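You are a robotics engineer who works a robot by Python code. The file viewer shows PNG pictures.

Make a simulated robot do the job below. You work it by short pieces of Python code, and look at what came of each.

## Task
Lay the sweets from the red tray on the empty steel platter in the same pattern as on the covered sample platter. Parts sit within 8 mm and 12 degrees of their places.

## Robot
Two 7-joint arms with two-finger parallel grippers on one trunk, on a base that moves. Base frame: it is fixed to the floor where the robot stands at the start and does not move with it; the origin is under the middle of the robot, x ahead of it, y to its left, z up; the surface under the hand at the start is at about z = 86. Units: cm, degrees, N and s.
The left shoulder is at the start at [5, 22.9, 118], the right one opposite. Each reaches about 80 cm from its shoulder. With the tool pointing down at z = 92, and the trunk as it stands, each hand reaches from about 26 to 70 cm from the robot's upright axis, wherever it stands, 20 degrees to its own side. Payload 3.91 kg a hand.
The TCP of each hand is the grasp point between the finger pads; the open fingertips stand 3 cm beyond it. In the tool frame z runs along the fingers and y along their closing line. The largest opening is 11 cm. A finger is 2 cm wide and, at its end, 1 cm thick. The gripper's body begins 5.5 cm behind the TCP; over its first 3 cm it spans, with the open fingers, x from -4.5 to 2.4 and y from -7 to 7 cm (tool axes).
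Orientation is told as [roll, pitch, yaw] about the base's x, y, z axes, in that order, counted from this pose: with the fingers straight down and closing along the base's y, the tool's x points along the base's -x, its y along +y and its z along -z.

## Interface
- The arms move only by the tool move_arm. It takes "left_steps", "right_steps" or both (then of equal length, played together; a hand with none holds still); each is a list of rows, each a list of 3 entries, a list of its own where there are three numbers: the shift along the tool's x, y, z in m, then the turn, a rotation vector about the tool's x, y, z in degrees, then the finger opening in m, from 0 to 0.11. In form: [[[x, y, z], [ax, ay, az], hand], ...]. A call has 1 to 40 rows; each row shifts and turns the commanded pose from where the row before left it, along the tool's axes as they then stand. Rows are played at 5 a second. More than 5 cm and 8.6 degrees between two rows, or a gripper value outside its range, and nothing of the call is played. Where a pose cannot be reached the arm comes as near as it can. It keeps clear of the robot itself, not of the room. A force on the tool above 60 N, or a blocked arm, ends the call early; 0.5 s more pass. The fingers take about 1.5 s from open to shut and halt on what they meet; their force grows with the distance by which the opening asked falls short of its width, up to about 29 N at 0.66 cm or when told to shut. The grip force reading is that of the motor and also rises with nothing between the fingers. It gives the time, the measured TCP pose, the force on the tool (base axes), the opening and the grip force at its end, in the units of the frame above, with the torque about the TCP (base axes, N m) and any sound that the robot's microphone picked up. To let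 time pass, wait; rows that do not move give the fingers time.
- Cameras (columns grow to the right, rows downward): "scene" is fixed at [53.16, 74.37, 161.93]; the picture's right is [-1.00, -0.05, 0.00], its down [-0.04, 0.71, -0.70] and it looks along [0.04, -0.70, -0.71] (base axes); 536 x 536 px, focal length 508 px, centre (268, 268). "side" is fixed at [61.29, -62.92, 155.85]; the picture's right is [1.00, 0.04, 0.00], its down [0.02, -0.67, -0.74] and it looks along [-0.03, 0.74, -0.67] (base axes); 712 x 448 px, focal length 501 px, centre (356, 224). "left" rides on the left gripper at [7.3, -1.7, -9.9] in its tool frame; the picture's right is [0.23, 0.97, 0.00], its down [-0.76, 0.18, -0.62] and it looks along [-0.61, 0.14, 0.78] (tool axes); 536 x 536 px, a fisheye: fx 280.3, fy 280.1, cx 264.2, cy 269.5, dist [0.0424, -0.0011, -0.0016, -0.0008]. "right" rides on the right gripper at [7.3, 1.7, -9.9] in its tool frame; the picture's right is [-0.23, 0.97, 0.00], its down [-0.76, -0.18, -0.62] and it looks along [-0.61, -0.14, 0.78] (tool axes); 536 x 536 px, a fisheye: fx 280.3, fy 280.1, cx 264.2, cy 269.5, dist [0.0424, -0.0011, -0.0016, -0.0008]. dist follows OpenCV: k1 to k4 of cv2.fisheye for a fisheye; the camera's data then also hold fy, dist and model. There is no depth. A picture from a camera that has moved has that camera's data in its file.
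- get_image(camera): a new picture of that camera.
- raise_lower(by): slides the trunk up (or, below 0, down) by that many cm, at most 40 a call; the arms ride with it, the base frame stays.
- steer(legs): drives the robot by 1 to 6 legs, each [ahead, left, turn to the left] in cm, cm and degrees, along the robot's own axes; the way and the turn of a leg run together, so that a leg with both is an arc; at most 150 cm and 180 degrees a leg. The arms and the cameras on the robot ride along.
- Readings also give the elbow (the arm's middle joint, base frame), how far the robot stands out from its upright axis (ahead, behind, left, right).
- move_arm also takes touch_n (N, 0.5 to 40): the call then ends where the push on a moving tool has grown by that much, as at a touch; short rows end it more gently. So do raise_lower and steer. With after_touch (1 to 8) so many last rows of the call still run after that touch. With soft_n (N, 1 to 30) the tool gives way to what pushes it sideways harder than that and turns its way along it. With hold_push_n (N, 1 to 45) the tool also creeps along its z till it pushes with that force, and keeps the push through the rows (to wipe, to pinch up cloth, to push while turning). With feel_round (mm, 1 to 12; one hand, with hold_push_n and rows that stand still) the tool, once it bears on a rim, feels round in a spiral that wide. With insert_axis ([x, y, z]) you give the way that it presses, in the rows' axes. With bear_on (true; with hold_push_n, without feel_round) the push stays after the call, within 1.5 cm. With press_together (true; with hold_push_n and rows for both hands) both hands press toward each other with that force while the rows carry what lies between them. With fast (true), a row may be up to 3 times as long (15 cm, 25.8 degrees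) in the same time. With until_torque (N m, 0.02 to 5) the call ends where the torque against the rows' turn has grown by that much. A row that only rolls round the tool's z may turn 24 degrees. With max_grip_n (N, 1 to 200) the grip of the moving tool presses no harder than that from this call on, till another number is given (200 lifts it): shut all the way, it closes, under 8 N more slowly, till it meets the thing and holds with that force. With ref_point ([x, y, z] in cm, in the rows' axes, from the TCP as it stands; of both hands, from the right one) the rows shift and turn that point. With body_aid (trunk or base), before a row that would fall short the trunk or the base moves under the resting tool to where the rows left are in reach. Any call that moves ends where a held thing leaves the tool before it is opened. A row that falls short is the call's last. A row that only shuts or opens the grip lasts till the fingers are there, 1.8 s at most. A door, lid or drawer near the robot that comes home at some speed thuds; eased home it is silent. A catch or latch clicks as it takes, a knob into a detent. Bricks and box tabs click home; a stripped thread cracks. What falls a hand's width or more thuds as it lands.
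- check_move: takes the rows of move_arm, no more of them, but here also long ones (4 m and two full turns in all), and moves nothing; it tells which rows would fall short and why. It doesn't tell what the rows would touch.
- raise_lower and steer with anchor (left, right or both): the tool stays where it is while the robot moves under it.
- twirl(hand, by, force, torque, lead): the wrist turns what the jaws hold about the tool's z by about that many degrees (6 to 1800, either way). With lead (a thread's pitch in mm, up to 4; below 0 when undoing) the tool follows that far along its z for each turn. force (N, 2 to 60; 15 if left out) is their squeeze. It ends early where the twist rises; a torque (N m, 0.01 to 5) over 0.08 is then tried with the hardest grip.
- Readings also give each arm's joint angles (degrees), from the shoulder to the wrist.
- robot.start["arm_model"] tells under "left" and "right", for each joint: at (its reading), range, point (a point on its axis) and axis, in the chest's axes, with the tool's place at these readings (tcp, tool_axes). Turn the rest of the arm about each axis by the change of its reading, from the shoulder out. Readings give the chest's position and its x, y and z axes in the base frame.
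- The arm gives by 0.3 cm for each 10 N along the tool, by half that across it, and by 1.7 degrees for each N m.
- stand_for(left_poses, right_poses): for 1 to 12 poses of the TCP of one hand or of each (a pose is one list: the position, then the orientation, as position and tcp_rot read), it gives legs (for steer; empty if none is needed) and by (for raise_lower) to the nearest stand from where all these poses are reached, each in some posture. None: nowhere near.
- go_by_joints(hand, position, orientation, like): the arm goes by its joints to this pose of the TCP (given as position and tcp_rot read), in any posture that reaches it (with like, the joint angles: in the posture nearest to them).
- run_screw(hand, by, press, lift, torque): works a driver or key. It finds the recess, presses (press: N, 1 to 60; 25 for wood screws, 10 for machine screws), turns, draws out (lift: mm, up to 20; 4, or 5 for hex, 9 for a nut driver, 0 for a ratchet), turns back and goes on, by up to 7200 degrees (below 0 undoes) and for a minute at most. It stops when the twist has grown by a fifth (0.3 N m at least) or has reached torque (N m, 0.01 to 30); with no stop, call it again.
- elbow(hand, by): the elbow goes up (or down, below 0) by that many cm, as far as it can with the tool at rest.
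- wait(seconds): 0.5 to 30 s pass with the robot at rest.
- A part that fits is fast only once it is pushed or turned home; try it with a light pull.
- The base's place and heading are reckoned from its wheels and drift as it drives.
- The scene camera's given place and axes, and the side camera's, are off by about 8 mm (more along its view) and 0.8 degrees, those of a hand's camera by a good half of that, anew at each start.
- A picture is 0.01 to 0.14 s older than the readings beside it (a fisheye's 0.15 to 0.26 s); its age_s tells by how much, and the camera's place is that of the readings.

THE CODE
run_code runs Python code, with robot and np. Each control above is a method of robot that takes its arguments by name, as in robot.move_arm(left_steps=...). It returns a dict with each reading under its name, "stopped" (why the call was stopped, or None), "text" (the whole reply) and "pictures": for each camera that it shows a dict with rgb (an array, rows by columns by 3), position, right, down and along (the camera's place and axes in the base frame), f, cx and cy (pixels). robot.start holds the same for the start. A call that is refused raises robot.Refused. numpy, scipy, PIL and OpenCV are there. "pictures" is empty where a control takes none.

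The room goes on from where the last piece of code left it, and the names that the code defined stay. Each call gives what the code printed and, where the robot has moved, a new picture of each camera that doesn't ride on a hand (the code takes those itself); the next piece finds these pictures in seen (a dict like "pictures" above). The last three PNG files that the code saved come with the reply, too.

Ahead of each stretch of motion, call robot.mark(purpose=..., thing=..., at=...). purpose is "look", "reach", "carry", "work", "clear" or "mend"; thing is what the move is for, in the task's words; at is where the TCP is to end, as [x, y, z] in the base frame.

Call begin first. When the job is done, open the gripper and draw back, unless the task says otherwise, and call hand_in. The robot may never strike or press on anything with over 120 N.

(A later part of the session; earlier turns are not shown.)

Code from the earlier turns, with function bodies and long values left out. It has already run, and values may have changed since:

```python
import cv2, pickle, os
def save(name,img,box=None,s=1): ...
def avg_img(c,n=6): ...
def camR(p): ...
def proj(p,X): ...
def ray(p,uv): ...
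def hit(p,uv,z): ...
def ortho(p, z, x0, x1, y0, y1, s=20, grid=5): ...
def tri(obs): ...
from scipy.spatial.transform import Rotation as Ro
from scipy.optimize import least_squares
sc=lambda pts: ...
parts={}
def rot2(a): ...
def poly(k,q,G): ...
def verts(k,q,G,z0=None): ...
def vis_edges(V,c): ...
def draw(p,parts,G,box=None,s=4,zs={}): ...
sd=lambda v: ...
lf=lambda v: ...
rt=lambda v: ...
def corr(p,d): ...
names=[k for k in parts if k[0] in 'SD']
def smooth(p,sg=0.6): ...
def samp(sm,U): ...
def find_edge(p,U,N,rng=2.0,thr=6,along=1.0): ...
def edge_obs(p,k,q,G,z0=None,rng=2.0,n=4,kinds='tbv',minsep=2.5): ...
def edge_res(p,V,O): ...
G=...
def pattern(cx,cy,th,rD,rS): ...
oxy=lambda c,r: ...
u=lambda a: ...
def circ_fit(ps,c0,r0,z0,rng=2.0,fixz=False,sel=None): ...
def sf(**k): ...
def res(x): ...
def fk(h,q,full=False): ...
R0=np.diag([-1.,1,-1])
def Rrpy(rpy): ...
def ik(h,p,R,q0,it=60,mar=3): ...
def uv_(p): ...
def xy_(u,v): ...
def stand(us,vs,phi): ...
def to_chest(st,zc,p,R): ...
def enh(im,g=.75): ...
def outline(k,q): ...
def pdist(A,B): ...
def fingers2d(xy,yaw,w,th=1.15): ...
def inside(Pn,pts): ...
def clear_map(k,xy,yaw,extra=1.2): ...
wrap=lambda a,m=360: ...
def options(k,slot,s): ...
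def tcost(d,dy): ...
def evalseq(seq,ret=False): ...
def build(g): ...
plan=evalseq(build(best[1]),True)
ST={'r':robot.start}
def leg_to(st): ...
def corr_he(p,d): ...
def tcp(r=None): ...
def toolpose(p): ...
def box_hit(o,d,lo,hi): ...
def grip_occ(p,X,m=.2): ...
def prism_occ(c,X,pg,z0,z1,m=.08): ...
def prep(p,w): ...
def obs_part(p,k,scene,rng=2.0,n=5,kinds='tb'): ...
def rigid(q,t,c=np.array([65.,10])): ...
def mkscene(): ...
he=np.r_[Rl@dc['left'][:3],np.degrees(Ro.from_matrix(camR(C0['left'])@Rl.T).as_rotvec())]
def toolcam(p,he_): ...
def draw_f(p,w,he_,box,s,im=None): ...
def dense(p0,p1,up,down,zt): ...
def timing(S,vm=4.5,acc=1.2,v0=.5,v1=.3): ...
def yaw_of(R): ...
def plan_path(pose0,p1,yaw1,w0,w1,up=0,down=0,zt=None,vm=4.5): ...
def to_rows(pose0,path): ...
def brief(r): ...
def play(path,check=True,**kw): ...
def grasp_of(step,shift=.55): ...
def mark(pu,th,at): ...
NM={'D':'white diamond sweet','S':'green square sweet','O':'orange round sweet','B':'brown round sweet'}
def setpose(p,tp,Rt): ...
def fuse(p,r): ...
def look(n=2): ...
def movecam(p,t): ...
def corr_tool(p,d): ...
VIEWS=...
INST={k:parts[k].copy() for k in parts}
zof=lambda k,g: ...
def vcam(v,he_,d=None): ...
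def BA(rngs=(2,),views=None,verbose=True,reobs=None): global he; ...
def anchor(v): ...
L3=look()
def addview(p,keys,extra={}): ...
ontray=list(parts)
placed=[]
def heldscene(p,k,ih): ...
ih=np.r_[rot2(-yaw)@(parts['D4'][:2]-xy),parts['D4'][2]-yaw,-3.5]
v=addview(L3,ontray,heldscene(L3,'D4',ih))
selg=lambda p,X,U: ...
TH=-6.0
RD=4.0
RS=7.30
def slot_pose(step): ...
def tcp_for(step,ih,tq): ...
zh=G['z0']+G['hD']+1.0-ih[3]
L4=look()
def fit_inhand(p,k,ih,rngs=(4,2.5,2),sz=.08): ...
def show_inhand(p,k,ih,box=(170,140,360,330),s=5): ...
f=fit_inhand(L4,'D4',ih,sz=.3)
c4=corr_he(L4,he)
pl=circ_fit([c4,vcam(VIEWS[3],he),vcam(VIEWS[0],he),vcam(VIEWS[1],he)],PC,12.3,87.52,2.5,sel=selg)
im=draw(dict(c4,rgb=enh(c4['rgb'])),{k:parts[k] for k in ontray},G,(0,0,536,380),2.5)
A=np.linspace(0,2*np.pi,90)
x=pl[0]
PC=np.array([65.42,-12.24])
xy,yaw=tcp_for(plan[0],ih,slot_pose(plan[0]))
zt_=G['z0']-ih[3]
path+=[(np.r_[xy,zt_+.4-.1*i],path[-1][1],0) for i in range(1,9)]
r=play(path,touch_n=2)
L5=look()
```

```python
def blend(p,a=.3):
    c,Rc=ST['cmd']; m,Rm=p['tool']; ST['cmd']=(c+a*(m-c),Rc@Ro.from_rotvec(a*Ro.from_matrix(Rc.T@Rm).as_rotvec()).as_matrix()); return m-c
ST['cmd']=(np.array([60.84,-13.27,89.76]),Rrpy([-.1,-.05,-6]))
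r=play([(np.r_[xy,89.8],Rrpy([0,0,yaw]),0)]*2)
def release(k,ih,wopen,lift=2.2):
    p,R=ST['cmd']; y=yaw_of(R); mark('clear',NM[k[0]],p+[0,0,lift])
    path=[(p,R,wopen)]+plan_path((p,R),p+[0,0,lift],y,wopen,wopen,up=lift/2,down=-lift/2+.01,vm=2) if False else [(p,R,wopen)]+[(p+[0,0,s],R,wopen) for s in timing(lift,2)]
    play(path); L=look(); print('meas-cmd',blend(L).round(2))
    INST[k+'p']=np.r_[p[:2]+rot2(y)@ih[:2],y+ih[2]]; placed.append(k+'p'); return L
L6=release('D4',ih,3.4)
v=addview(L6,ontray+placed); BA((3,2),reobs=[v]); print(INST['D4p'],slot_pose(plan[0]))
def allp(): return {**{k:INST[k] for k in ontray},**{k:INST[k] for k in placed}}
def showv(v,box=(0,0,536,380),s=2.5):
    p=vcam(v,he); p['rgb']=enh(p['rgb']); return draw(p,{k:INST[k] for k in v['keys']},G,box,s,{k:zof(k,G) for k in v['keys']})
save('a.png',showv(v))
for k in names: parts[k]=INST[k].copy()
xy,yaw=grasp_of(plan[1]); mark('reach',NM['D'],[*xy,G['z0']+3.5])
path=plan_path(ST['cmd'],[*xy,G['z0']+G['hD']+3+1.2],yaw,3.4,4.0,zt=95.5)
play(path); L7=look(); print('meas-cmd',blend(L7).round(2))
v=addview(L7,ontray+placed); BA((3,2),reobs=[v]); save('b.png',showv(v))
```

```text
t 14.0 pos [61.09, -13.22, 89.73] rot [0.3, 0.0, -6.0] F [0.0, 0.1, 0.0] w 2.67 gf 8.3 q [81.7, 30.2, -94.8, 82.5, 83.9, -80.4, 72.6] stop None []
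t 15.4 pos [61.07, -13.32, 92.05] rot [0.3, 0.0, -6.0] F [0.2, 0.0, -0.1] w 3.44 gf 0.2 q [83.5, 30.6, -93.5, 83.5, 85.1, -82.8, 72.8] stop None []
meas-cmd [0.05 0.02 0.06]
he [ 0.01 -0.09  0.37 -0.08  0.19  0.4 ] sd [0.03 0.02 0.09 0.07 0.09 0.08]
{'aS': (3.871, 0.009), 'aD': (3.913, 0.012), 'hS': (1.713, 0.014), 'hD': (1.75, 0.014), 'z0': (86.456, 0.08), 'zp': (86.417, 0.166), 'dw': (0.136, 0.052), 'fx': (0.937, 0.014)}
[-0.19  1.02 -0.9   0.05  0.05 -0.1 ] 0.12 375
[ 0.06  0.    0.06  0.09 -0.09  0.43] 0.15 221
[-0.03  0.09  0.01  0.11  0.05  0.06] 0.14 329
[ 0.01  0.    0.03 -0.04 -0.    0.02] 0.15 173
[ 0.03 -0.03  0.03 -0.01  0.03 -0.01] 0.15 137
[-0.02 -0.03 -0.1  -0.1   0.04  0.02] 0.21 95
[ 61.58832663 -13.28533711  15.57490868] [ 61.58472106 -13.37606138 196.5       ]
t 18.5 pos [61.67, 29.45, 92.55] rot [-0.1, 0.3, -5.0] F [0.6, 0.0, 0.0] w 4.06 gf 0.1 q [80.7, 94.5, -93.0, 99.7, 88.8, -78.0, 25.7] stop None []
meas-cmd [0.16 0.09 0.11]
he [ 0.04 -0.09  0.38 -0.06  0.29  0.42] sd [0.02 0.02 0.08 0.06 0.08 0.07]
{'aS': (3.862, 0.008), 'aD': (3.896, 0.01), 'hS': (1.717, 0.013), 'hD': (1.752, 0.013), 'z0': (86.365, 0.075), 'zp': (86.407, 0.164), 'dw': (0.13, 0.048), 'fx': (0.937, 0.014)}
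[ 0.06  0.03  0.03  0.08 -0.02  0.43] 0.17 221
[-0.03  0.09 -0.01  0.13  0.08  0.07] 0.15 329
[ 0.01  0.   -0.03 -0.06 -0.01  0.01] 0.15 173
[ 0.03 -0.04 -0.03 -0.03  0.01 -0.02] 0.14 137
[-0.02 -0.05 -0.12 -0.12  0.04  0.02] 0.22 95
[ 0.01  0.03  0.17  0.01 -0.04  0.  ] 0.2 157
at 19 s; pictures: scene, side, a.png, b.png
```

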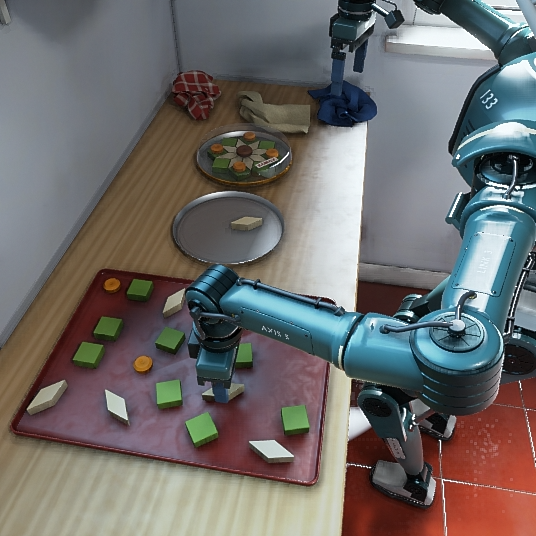

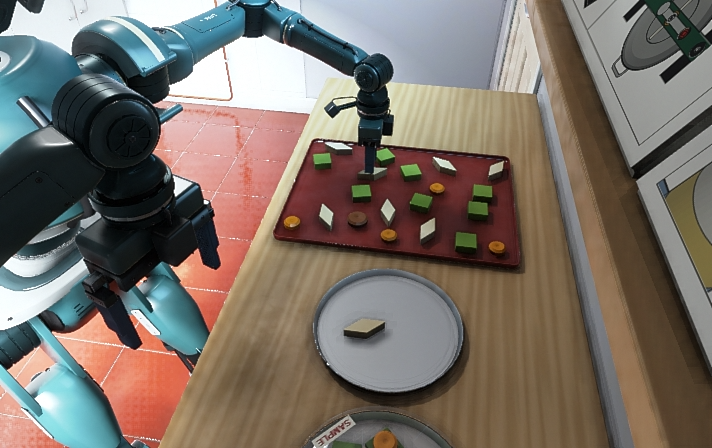

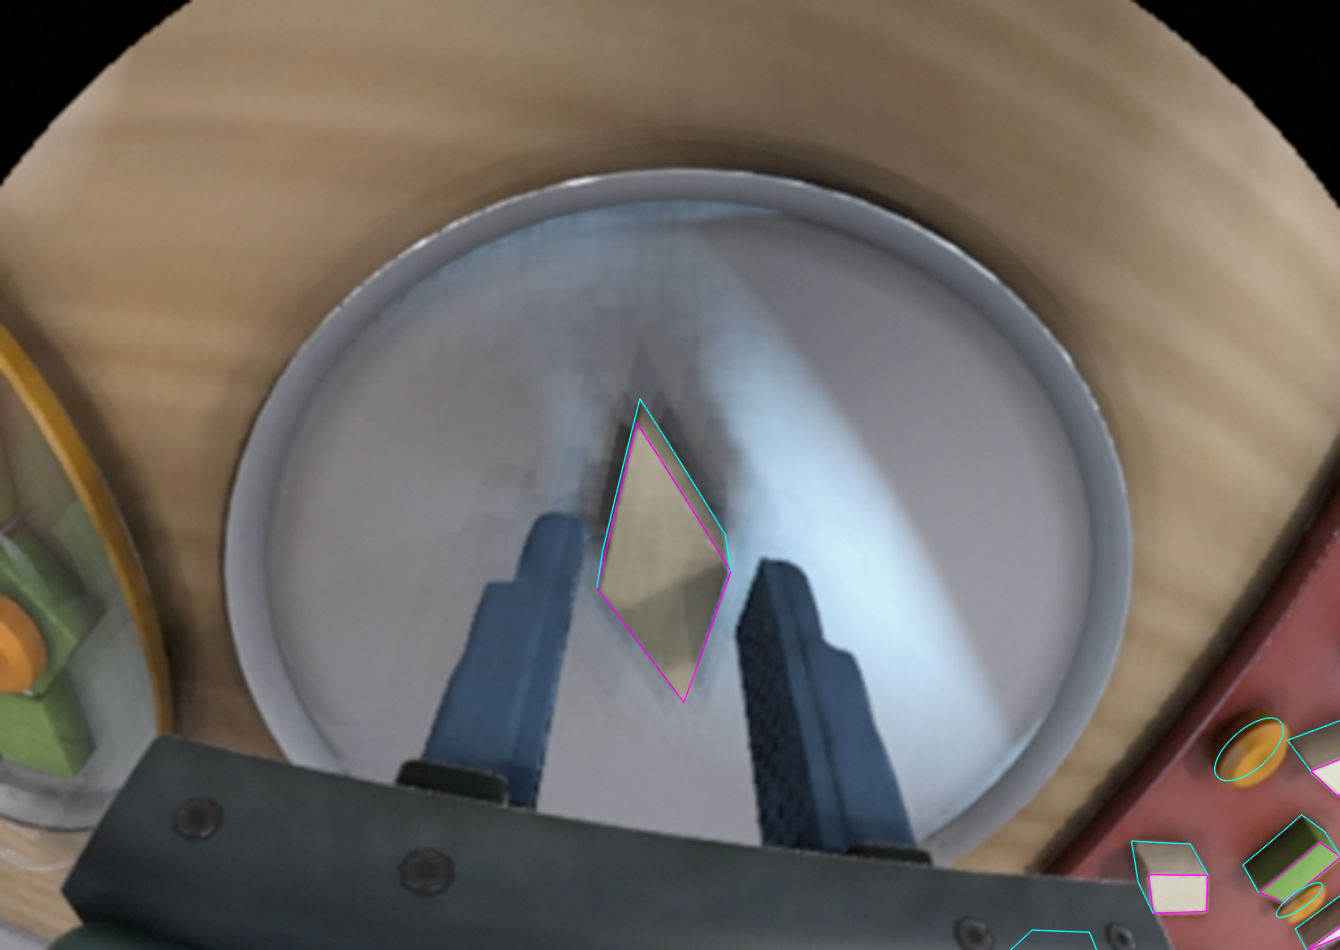

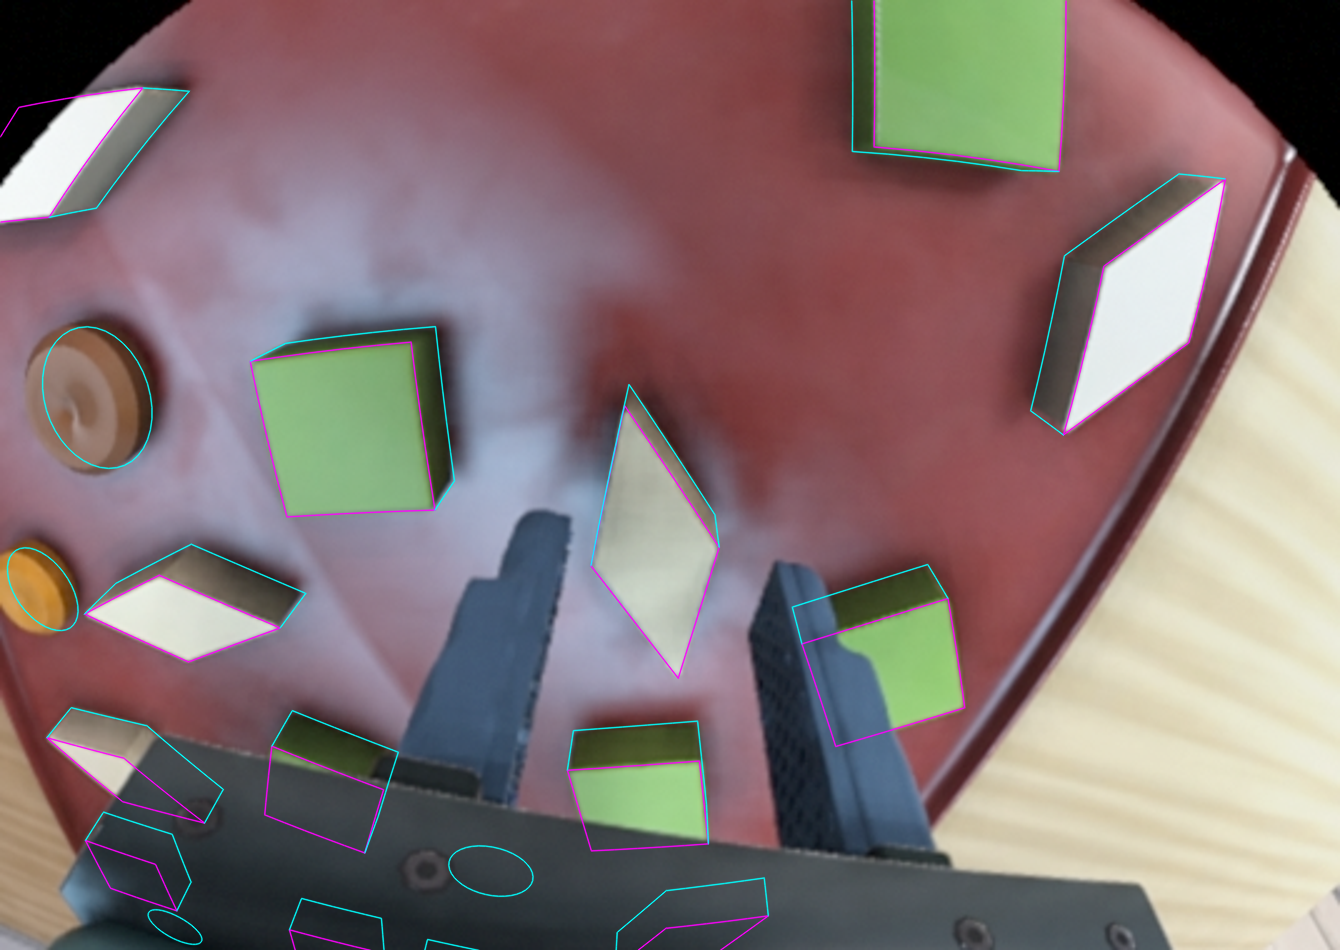

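```python
def addview(p,keys,extra={}):
    v=dict(p=p,keys=list(keys),sig=[.12]*3+[.15]*3,hand=True,d=np.zeros(6),extra=extra); VIEWS.append(v); return v
for v in VIEWS[3:]: v['sig']=[.12]*3+[.15]*3
VIEWS[2]['sig']=[1,1,.12,.15,.15,1]
BA((2,))
def sync():
    for k in names: parts[k]=INST[k].copy()
sync()
OFF={'tray':VIEWS[-1]['d'].copy(),'pl':VIEWS[-2]['d'].copy()}
def see(held=None,where=None,rngs=(3,2),verbose=False):
    L=look(); e=blend(L,.4)
    v=addview(L,ontray+placed,heldscene(L,*held) if held else {})
    if where: v['d']=OFF[where].copy()
    BA(rngs,reobs=[v],verbose=verbose); sync()
    if where: OFF[where]=v['d'].copy()
    print('  see: meas-cmd',e.round(2),'d',v['d'].round(2),'res',round(v['med'],2),len(v['_O'][0]),'z0 %.2f zp %.2f'%(G['z0'],G['zp']))
    return v
def tgt(xy,z,yaw,where): d=OFF[where]; return np.r_[xy,z]-d[:3],yaw-d[5]
def grip(step,depth,wopen,shift=.55,path=None,dxy=0):
    k=step[0]; xy,yaw=grasp_of(step,shift); xy=xy+dxy; z=G['z0']+3+depth
    p,y=tgt(xy,z,yaw,'tray')
    if path is None: path=plan_path(ST['cmd'],p,y,wopen,wopen,down=min(1.6,(ST['cmd'][0][2]-p[2])*.6),vm=2)
    else: path=path(p,y)
    r=play(path+[(*path[-1][:2],wopen),(*path[-1][:2],0.0)],max_grip_n=10)
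    ontray.remove(k); q=parts[k]
    ih=np.r_[(rot2(-yaw)@(q[:2]-xy))[0],0,wrap(q[2]-yaw,180 if k[0]=='D' else 90),-3-depth]
    if k[0]=='D': ih[2]=22.5*np.sign(ih[2])
    if k[0]=='S': ih[2]=0
    v=see((k,ih),'tray'); ih[3]=G['z0']-corr_tool(v['p'],v['d'])['tool'][0][2]
    if k[0] in 'SD':
        f=fit_inhand(v['p'],k,ih); print('  in hand',ih.round(2),f[0].round(2),round(f[1],2),f[2]); ih=f[0]
    return ih,v
def carry(step,ih,tq,back=np.zeros(2),above=.6):
    k=step[0]; xy,yaw=tcp_for(step,ih,tq); zh=G['zp']+G['hD']+above-ih[3]
    mark('carry',NM[k[0]],[*xy,G['zp']-ih[3]])
    p,y=tgt(xy+back,zh,yaw,'pl')
    play(plan_path(ST['cmd'],p,y,0,0,up=1.8,down=.5,zt=zh+3.2))
    v=see((k,ih),'pl'); f=fit_inhand(v['p'],k,ih,sz=.05); print('  in hand',f[0].round(2),round(f[1],2),f[2]); return f[0],v
def gaps(k,q): return {o:round(float(pdist(poly(k,q,G),poly(o,INST[o],G))),2) for o in placed if o[0] in 'SD' and o[:2]!=k[:2] and pdist(poly(k,q,G),poly(o,INST[o],G))<.6}
def fgaps(xy,yaw,w): return {o:round(float(g),2) for o in placed if o[0] in 'SD' for g in [min(pdist(f,poly(o,INST[o],G)) for f in fingers2d(xy,yaw,w))] if g<1}
def showh(v,k,ih,box=(100,60,440,360),s=3.5):
    p=vcam(v,he); p['rgb']=enh(p['rgb']); p2=corr_tool(v['p'],v['d']); (q,z),=heldscene(p2,k,ih).values()
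    return draw(p,{**{o:INST[o] for o in v['keys']},k+'h':q},G,box,s,{**{o:zof(o,G) for o in v['keys']},k+'h':z})
step=plan[1]
ih,v=grip(step,.5,4.0)
tq=slot_pose(step); back=.3*u(tq[2]-90)
ih,v=carry(step,ih,tq,back)
xy,yaw=tcp_for(step,ih,tq); print(gaps(step[0],tq),fgaps(xy,yaw,3.4)); save('a.png',showh(v,step[0],ih))
```

```text
he [ 0.03 -0.1   0.37 -0.04  0.27  0.31] sd [0.03 0.03 0.09 0.08 0.1  0.1 ]
{'aS': (3.87, 0.011), 'aD': (3.901, 0.013), 'hS': (1.718, 0.013), 'hD': (1.753, 0.013), 'z0': (86.371, 0.1), 'zp': (86.358, 0.181), 'dw': (0.137, 0.052), 'fx': (0.939, 0.014)}
[ 0.04  0.    0.06  0.1  -0.02  0.47] 0.17 221
[-0.07  0.08 -0.01  0.1   0.09  0.05] 0.15 327
[ 0.01  0.02 -0.01 -0.11  0.05  0.01] 0.14 172
[ 0.03 -0.03 -0.02 -0.05  0.08 -0.01] 0.14 140
[-0.02 -0.07 -0.2  -0.11  0.04  0.05] 0.18 96
[ 0.02  0.02  0.21  0.01 -0.1   0.  ] 0.2 157
t 21.1 pos [61.29, 29.49, 89.76] rot [0.0, 0.0, -4.8] F [-0.7, 0.0, -0.4] w 2.67 gf 8.3 q [77.9, 93.6, -95.2, 99.2, 87.9, -72.7, 26.6] stop None []
  see: meas-cmd [-0.06  0.13  0.12] d [-0.01 -0.07  0.03 -0.02  0.02 -0.03] res 0.2 95 z0 86.35 zp 86.35
  in hand [ 0.55  0.   22.5  -3.45] [ 6.90e-01  2.00e-02  2.22e+01 -3.53e+00] 0.2 32
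t 24.4 pos [61.72, -9.71, 92.4] rot [0.0, 0.0, -50.6] F [0.4, 0.2, -0.2] w 2.67 gf 8.6 q [83.1, 36.9, -92.8, 88.0, 84.7, -82.9, 26.5] stop None []
  see: meas-cmd [ 0.13 -0.24  0.05] d [-0.   -0.03 -0.01 -0.03  0.04  0.05] res 0.14 15 z0 86.35 zp 86.29
  in hand [ 7.400e-01  2.000e-02  2.241e+01 -3.610e+00] 0.25 32
{'D4p': 0.22} {'D4p': 0.47}
at 24 s; pictures: scene, side, a.png
```

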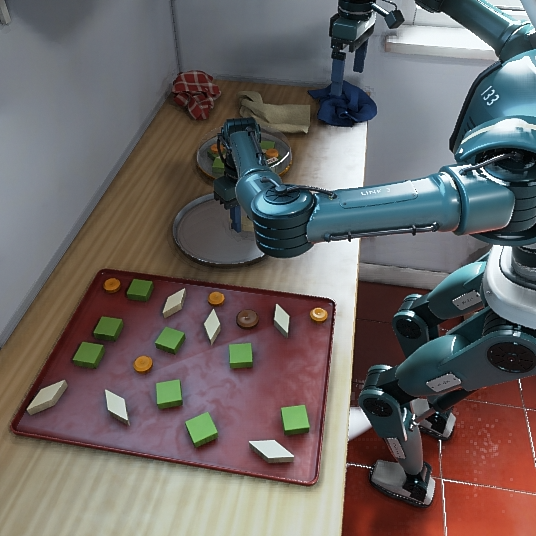

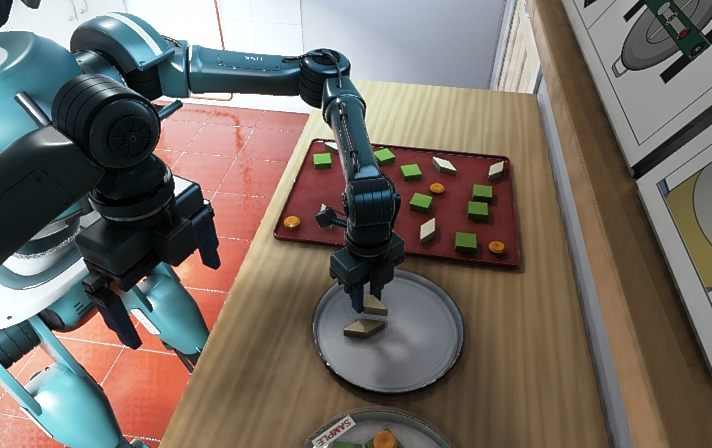

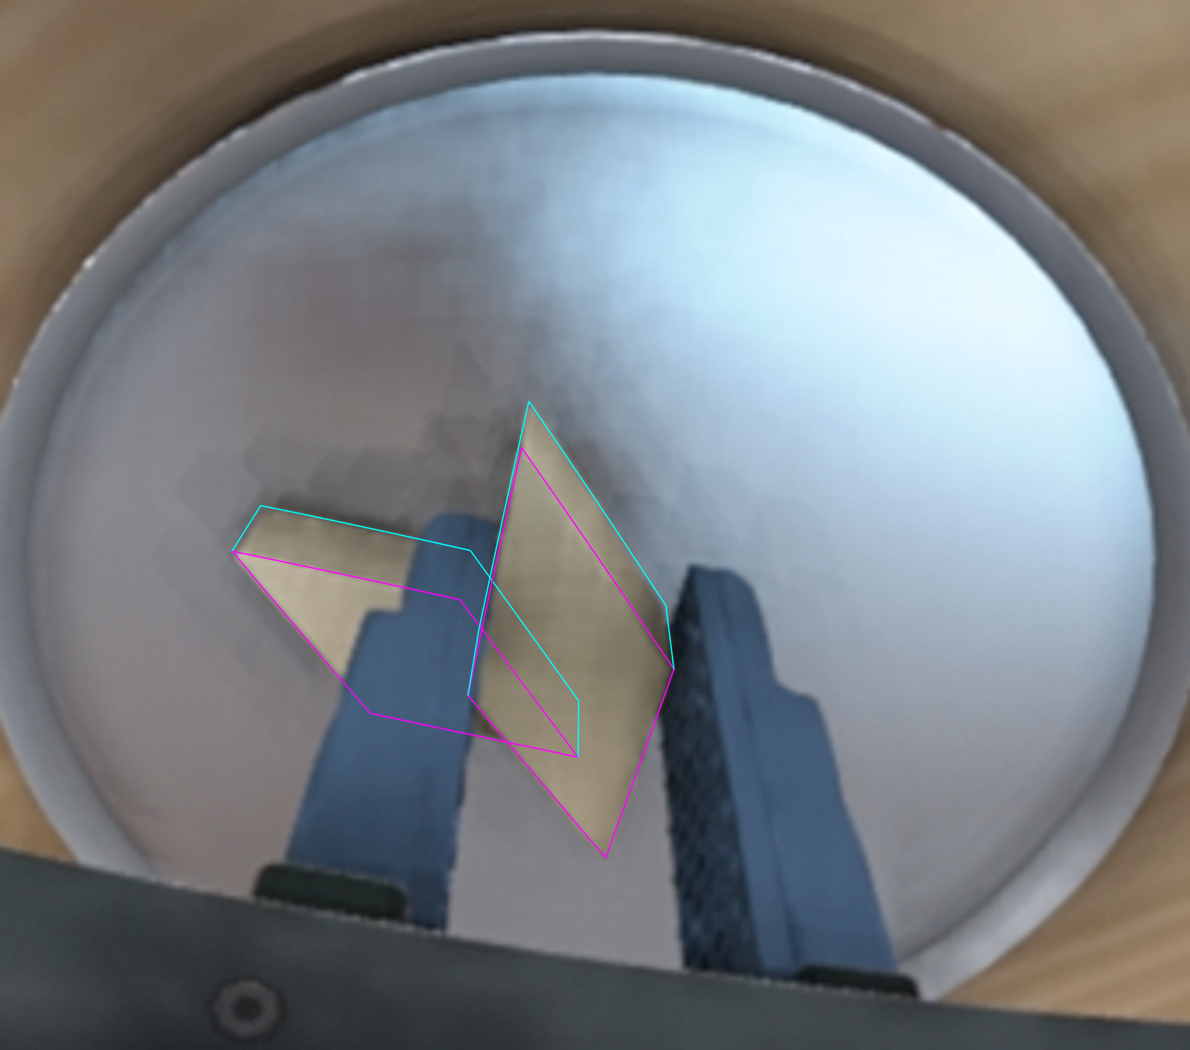

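```python
ST['cmd']=(ST['cmd'][0]-.25*np.array([.13,-.24,.05]),ST['cmd'][1])
def see(held=None,where=None,rngs=(3,2),verbose=False,a=.4):
    L=look(); e=blend(L,a)
    v=addview(L,ontray+placed,heldscene(L,*held) if held else {})
    if where: v['d']=OFF[where].copy()
    p=vcam(v,he); scn={k:(INST[k],zof(k,G)) for k in v['keys']}; scn.update(v['extra'])
    if sum(len(obs_part(p,k,scn,3))>=4 for k in v['keys'] if k[0] in 'SD')==0:
        VIEWS.pop(); print('  see: nothing to fit',e.round(2)); return v
    BA(rngs,reobs=[v],verbose=verbose); sync()
    if where: OFF[where]=v['d'].copy()
    print('  see: meas-cmd',e.round(2),'d',v['d'].round(2),'res',round(v['med'],2),len(v['_O'][0]),'z0 %.2f zp %.2f'%(G['z0'],G['zp']))
    return v
def carry(step,ih,tq,back=np.zeros(2),above=.6):
    k=step[0]; xy,yaw=tcp_for(step,ih,tq); zh=G['zp']+G['hD']+above-ih[3]
    mark('carry',NM[k[0]],[*xy,G['zp']-ih[3]])
    p,y=tgt(xy+back,zh,yaw,'pl')
    play(plan_path(ST['cmd'],p,y,0,0,up=1.8,down=.5,zt=zh+3.2))
    v=see((k,ih),'pl',a=.15); f=fit_inhand(v['p'],k,ih,sz=.02); print('  in hand',f[0].round(2),round(f[1],2),f[2]); return f[0],v
def lower(step,ih,tq,zfin,back,zslide):
    xy,yaw=tcp_for(step,ih,tq); p,y=tgt(xy,zfin,yaw,'pl'); p0,Ra=ST['cmd']; Rb=Rrpy([0,0,y]); H=p0[2]-p[2]
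    path=[]; rv=Ro.from_matrix(Ra.T@Rb).as_rotvec(); ss=lambda t:(lambda t:t*t*(3-2*t))(np.clip(t,0,1))
    for s in timing(H,.49,.2,.3,.08):
        z=p0[2]-s; f=ss(s/.6); g=ss((zslide-(z-p[2]))/(zslide-.08))
        path.append((np.r_[p0[:2]+f*(p[:2]+back-p0[:2])-g*back,z],Ra@Ro.from_rotvec(rv*f).as_matrix(),0))
    r=play(path,touch_n=2.5)
    if r['stopped']:
        print('  stopped',(tcp(r)[0]-p).round(2))
        if abs(tcp(r)[0][2]-p[2])>.25: raise RuntimeError('stopped early')
        ST['cmd']=(np.r_[p[:2],tcp(r)[0][2]],Rb)
    return r
def release(k,ih,wopen,lift=2.2):
    p,R=ST['cmd']; y=yaw_of(R)+OFF['pl'][5]; mark('clear',NM[k[0]],p+[0,0,lift])
    play([(p,R,wopen)]+[(p+[0,0,s],R,wopen) for s in timing(lift,2)])
    INST[k+'p']=np.r_[p[:2]+OFF['pl'][:2]+rot2(y)@ih[:2],y+ih[2]]; placed.append(k+'p')
    v=see(None,'pl'); return v
def err(step):
    q=INST[step[0]+'p']; tq=slot_pose(step); print('  placed',step[0],'error',(q[:2]-tq[:2]).round(2),round(wrap(q[2]-tq[2],180 if step[0][0]=='D' else 90),1),'gaps',gaps(step[0],q))
def fetch(step,depth,wopen,shift=.55,dxy=0):
    xy,yaw=grasp_of(step,shift); mark('reach',NM[step[0][0]],[*xy,G['z0']+3+depth]); w0=ST['w']
    return grip(step,depth,wopen,shift,path=lambda p,y:plan_path(ST['cmd'],p,y,w0,wopen,up=0.1,down=2.6-depth,zt=max(95.5,ST['cmd'][0][2]+1.5)),dxy=dxy)
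ih=fit_inhand(v['p'],'D5',np.r_[ih[:3],-3.46],sz=.02)[0]; print(ih)
lower(step,ih,tq,G['zp']-ih[3]+.02,back,1.2)
v=release(step[0],ih,3.4); err(step); save('a.png',showv(v))
step=plan[2]; ih,v=fetch(step,.5,4.0); save('b.png',showh(v,step[0],ih))
```

```text
[ 6.20954072e-01 -9.85864987e-03  2.24645551e+01 -3.47177555e+00]
t 26.4 pos [61.54, -9.84, 89.88] rot [0.0, -0.1, -51.0] F [-0.7, 0.0, -0.2] w 2.67 gf 8.0 q [80.4, 36.2, -93.5, 86.9, 82.6, -80.3, 26.1] stop stopped in row 7 (left hand): the force on the tool changed by as much as was asked; the commanded pose now lies on the row's line, as far along as the tool got []
  stopped [ 0.02 -0.03  0.08]
t 27.8 pos [61.49, -9.76, 92.01] rot [0.0, -0.1, -51.0] F [0.1, -0.5, 0.2] w 3.37 gf 0.2 q [82.2, 36.9, -92.2, 88.3, 84.0, -82.9, 26.4] stop None []
  see: meas-cmd [ 0.01  0.07 -0.01] d [-0.04 -0.05 -0.1  -0.06  0.07 -0.03] res 0.15 38 z0 86.37 zp 86.29
  placed D5 error [ 0.09 -0.03] -0.3 gaps {'D4p': 0.19}
t 31.9 pos [65.74, 15.32, 89.88] rot [0.1, 0.1, -64.4] F [0.0, -0.8, 0.3] w 2.62 gf 8.7 q [76.2, 72.1, -90.5, 94.5, 84.5, -76.9, -15.9] stop None []
  see: meas-cmd [-0.11 -0.22  0.11] d [ 0.05  0.11  0.03 -0.02 -0.05 -0.  ] res 0.18 116 z0 86.40 zp 86.32
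  in hand [ -0.55   0.   -22.5   -3.58] [ -0.54   0.   -21.94  -3.61] 0.18 33
at 32 s; pictures: scene, side, a.png, b.png
```

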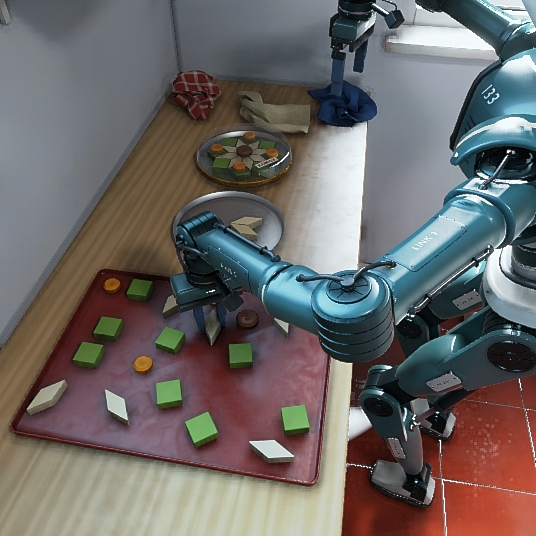

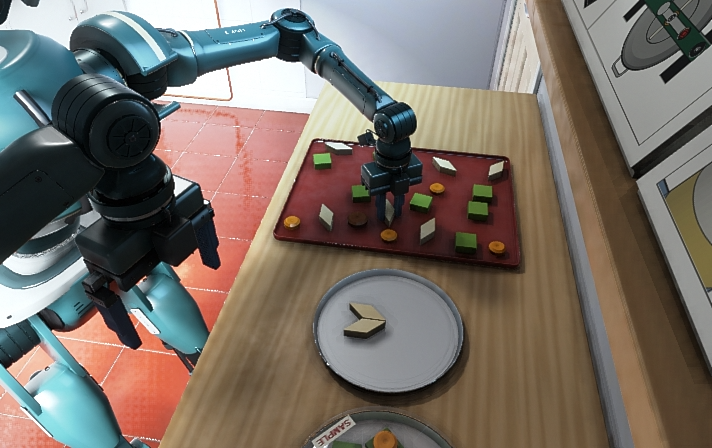

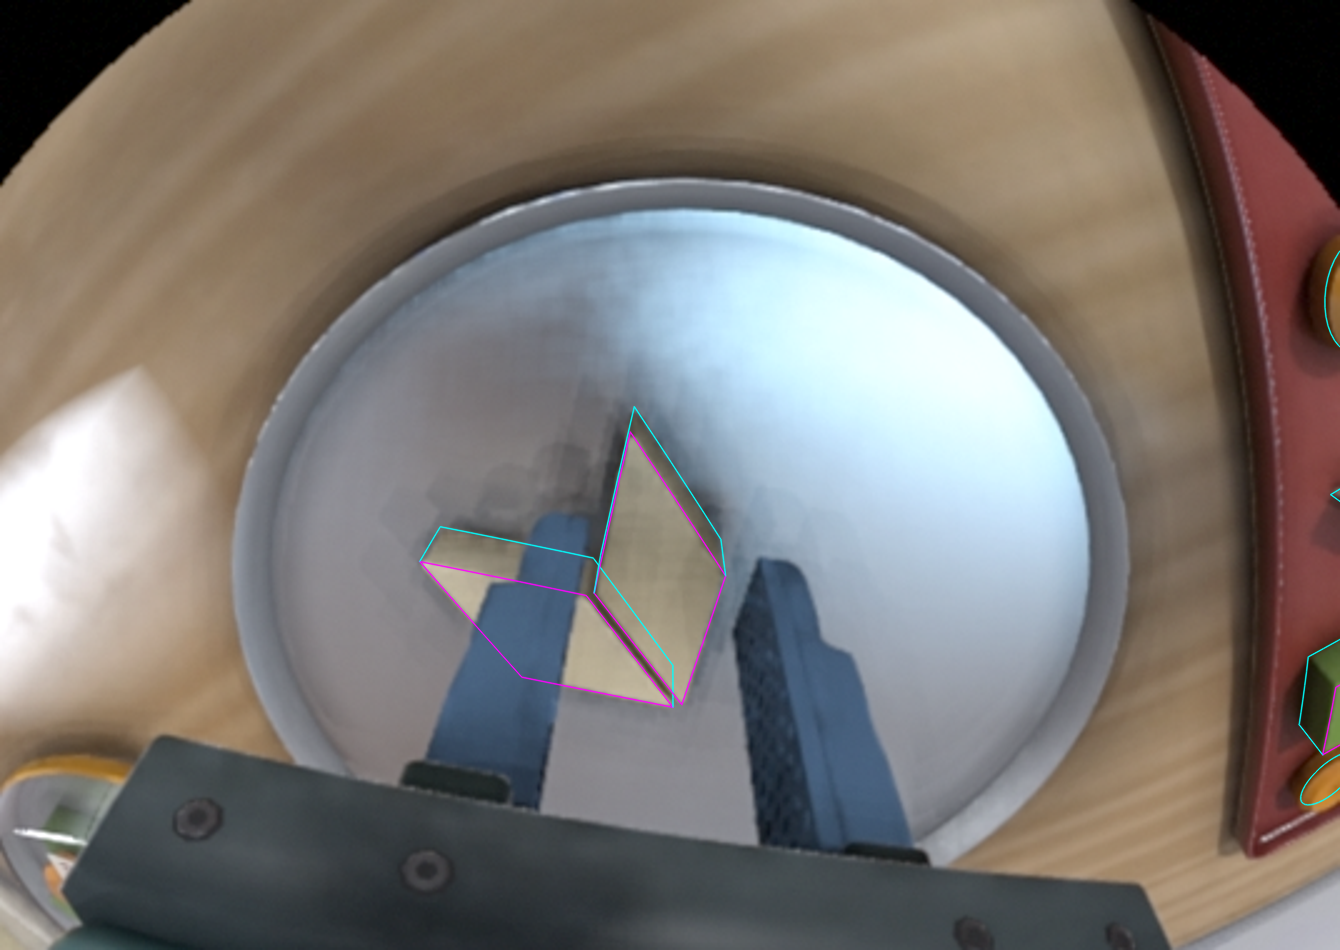

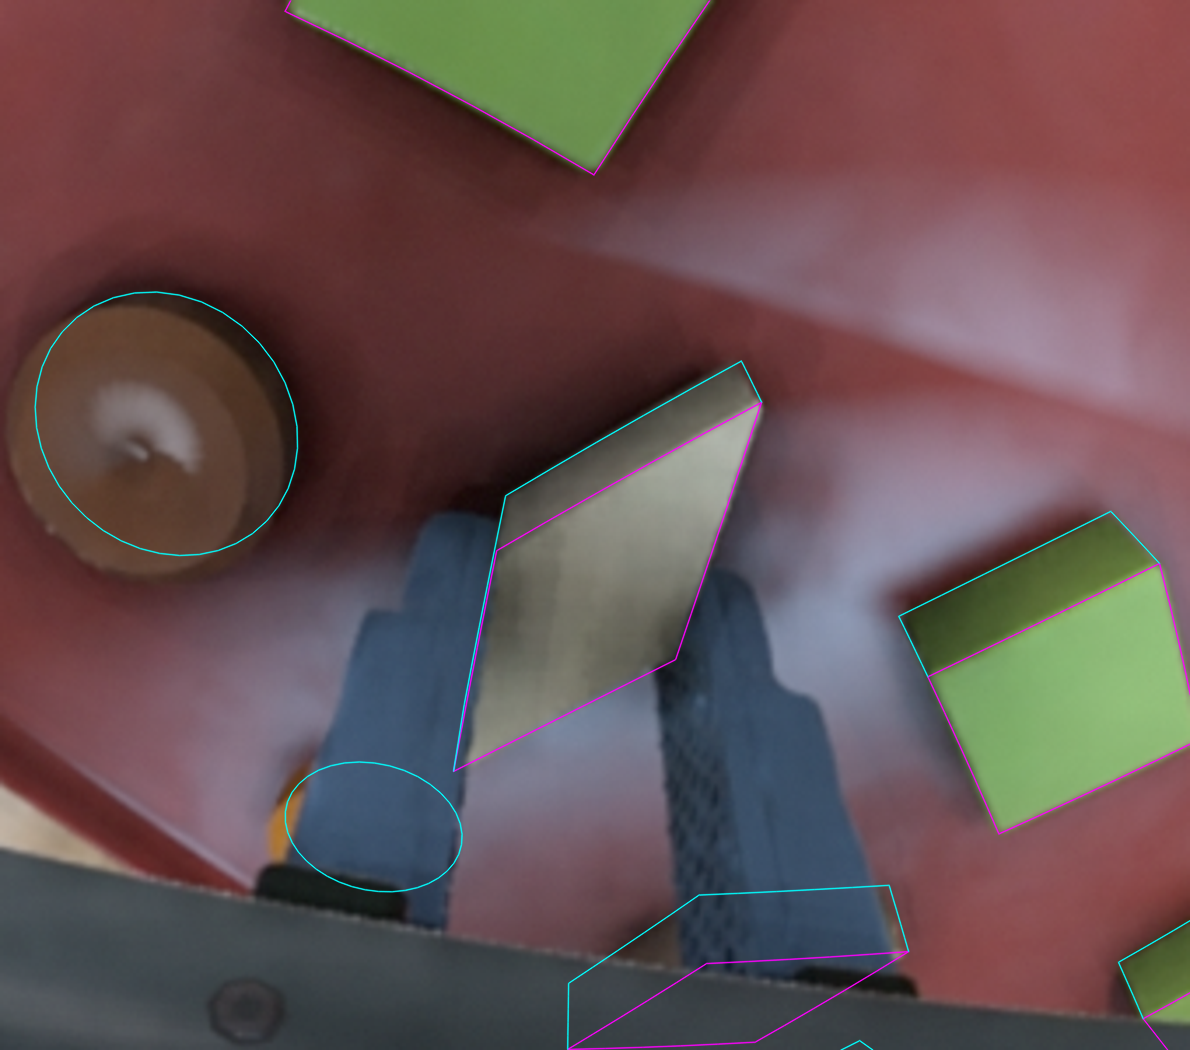

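```python
def put_diamond(step,ih):
    k=step[0]; tq=slot_pose(step); back=.3*u(tq[2]+90*step[2])
    ih,v=carry(step,ih,tq,back); xy,yaw=tcp_for(step,ih,tq); g=gaps(k,tq); fg=fgaps(xy,yaw,3.4); print('  gaps',g,'finger gaps',fg)
    ST['hold']=(step,ih,tq,back,v)
    if min(list(g.values())+[1])<.1 or min(list(fg.values())+[1])<.15: save('c.png',showh(v,k,ih)); raise RuntimeError('tight')
    lower(step,ih,tq,G['zp']-ih[3]+.05,back,1.2)
    v=release(k,ih,3.4); err(step); return v
v=put_diamond(step,ih); save('a.png',showv(v,(80,40,480,340),3))
step=plan[3]; ih,v=fetch(step,.5,4.0); save('b.png',showh(v,step[0],ih,s=2.5))
assert 2.4<ST['r']['left_grip_width']<2.9
v=put_diamond(step,ih); save('c.png',showv(v,(80,40,480,340),3))
```

```text
t 34.9 pos [63.68, -16.15, 92.26] rot [-0.1, 0.1, -96.6] F [0.5, 0.1, 0.0] w 2.62 gf 8.7 q [81.8, 23.9, -88.9, 71.4, 83.7, -85.7, -23.4] stop None []
  see: meas-cmd [-0.11  0.19 -0.08] d [ 0.16  0.03  0.11 -0.01 -0.01  0.  ] res 0.24 25 z0 86.43 zp 86.32
  in hand [-5.000e-01 -2.000e-02 -2.249e+01 -3.620e+00] 0.27 33
  gaps {'D4p': 0.34, 'D5p': 0.47} finger gaps {'D4p': 0.35}
t 36.9 pos [63.5, -16.17, 89.98] rot [0.0, 0.1, -96.1] F [-1.0, -0.8, 0.0] w 2.62 gf 8.4 q [79.6, 23.3, -89.4, 70.7, 82.1, -83.7, -22.8] stop stopped in row 7 (left hand): the force on the tool changed by as much as was asked; the commanded pose now lies on the row's line, as far along as the tool got []
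  stopped [0.18 0.11 0.1 ]
t 38.3 pos [63.28, -16.32, 92.1] rot [0.1, 0.1, -96.1] F [-0.3, 0.5, 0.1] w 3.42 gf 0.0 q [81.3, 23.9, -88.2, 72.3, 83.0, -86.1, -22.0] stop None []
  see: meas-cmd [-0.11 -0.03 -0.05] d [ 0.03 -0.04 -0.01 -0.02 -0.02 -0.04] res 0.19 54 z0 86.43 zp 86.34
  placed D2 error [-0.    0.04] 0.9 gaps {'D4p': 0.27, 'D5p': 0.43}
t 42.8 pos [53.0, 14.36, 89.91] rot [0.1, 0.0, -95.2] F [0.4, -0.3, -0.4] w 2.65 gf 8.5 q [71.2, 84.7, -89.5, 124.9, 77.8, -76.2, -27.9] stop None []
  see: meas-cmd [ 0.07 -0.02  0.1 ] d [-0.04  0.05  0.03  0.08 -0.01  0.09] res 0.19 66 z0 86.44 zp 86.34
  in hand [ 0.55  0.   22.5  -3.6 ] [ 5.300e-01  2.000e-02  2.169e+01 -3.720e+00] 0.15 31
t 45.4 pos [64.61, -7.83, 92.47] rot [0.1, 0.1, -95.2] F [-0.6, 0.6, -0.9] w 2.67 gf 8.5 q [81.3, 38.5, -87.8, 83.8, 83.4, -86.2, -24.3] stop None []
  see: meas-cmd [ 0.07 -0.09  0.15] d [ 0.06  0.02  0.15 -0.03 -0.01  0.03] res 0.16 18 z0 86.44 zp 86.32
  in hand [ 5.200e-01 -1.000e-02  2.181e+01 -3.730e+00] 0.17 26
  gaps {'D4p': 0.54, 'D5p': 0.29, 'D2p': 0.53} finger gaps {'D5p': 0.29}
t 47.2 pos [64.28, -7.96, 90.0] rot [0.1, 0.0, -95.2] F [1.0, -0.4, -0.6] w 2.67 gf 8.2 q [78.7, 38.0, -88.4, 83.3, 81.6, -83.7, -24.0] stop None []
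t 48.7 pos [64.35, -7.85, 92.14] rot [0.1, 0.1, -95.2] F [-0.3, 0.8, -0.5] w 3.34 gf 0.1 q [80.4, 38.5, -87.3, 84.2, 82.7, -86.1, -23.8] stop None []
  see: meas-cmd [0.1  0.03 0.05] d [-0.01  0.07 -0.06  0.    0.   -0.03] res 0.12 51 z0 86.45 zp 86.34
  placed D3 error [0.06 0.04] 0.0 gaps {'D5p': 0.37, 'D2p': 0.6}
at 49 s; pictures: scene, side, a.png, b.png, c.png
```

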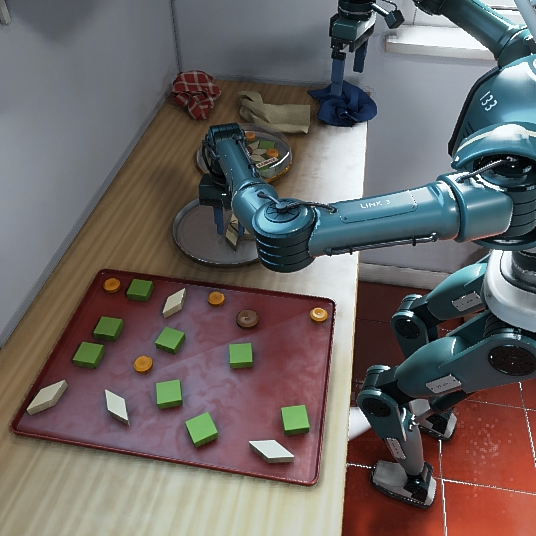

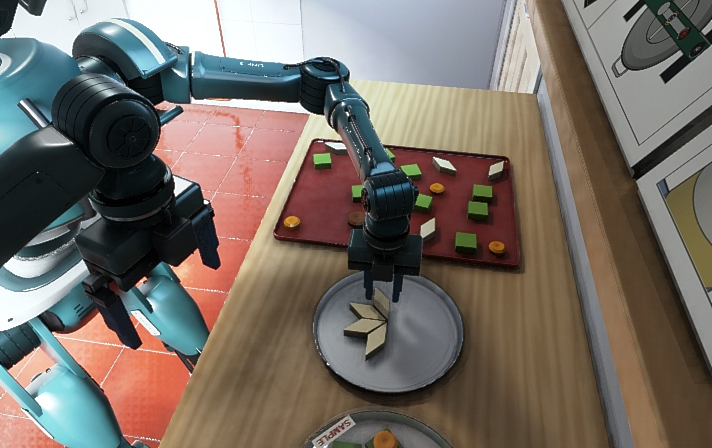

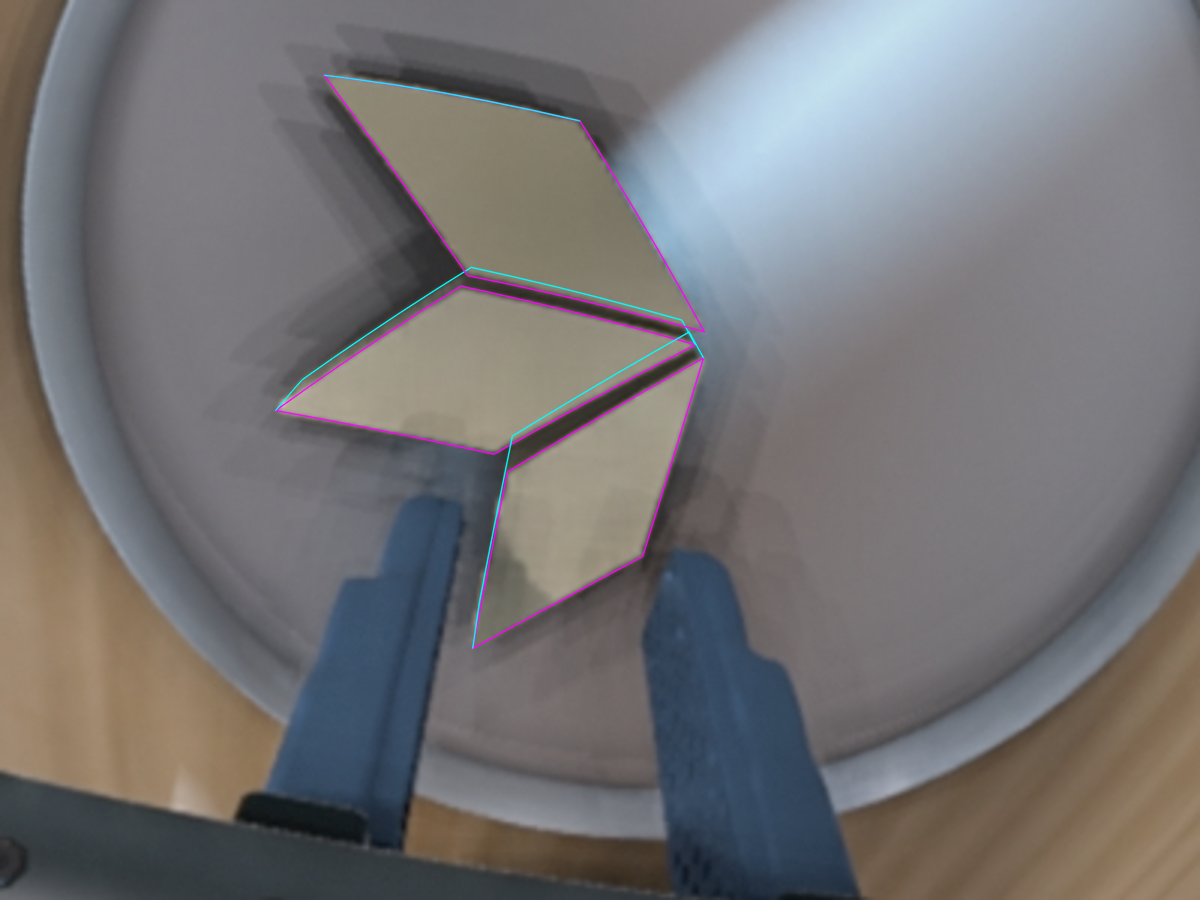

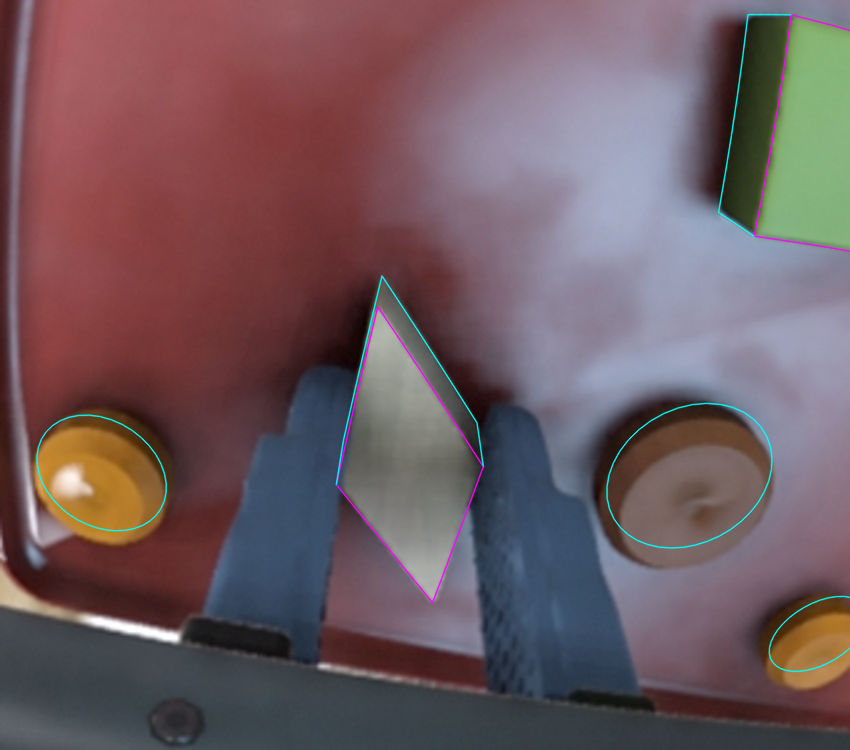

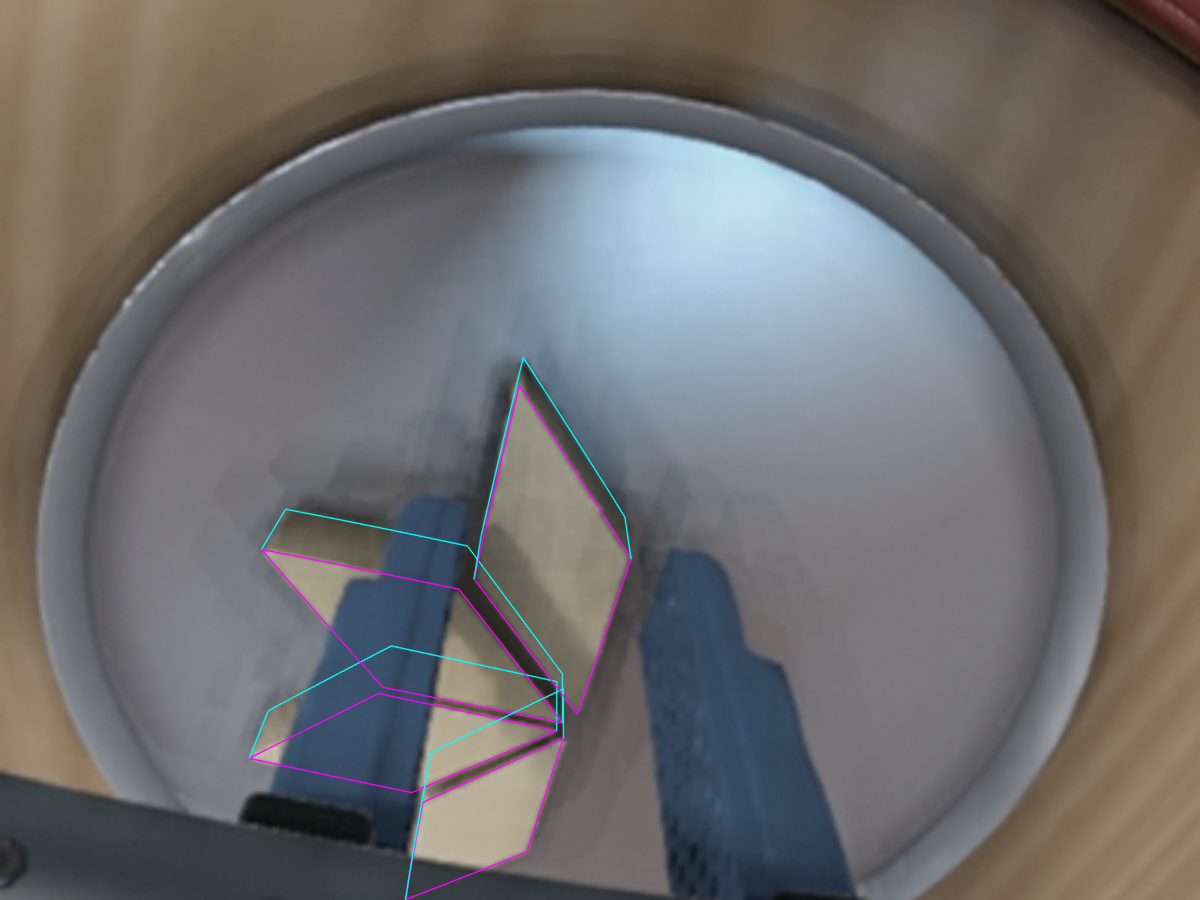

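```python
def ortho_f(v,z,c,R=6,s=50,F=None):
    p=vcam(v,he) if 'p' in v else v; im=enh(ortho(p,z,c[0]-R,c[0]+R,c[1]-R,c[1]+R,s,grid=2))
    for f in F or []:
        U=np.c_[(c[1]+R-f[:,1])*s,(c[0]+R-f[:,0])*s]; cv2.polylines(im,[U.astype(np.int32)],True,(255,255,0),1,cv2.LINE_AA)
    return im
step=plan[4]; xy,yaw=grasp_of(step); print(xy,yaw,parts['D6'])
v7=[v for v in VIEWS if v['p'] is L7][0]
F=fingers2d(xy,yaw,3.7,1.05)+[poly('D6',parts['D6'],G)]
save('a.png',np.hstack([ortho_f(v7,G['z0']+.4,xy,F=F),ortho_f(v7,87.6,xy,F=F)]))
save('b.png',np.hstack([ortho_f(VIEWS[1],G['z0']+.4,xy,F=F),ortho_f(VIEWS[0],87.6,xy,F=F)]))
```

```text
[54.22660561 38.54974204] -38.495966531128545 [ 53.79614703  38.89209479 -15.99596653]
at 49 s; pictures: a.png, b.png
```

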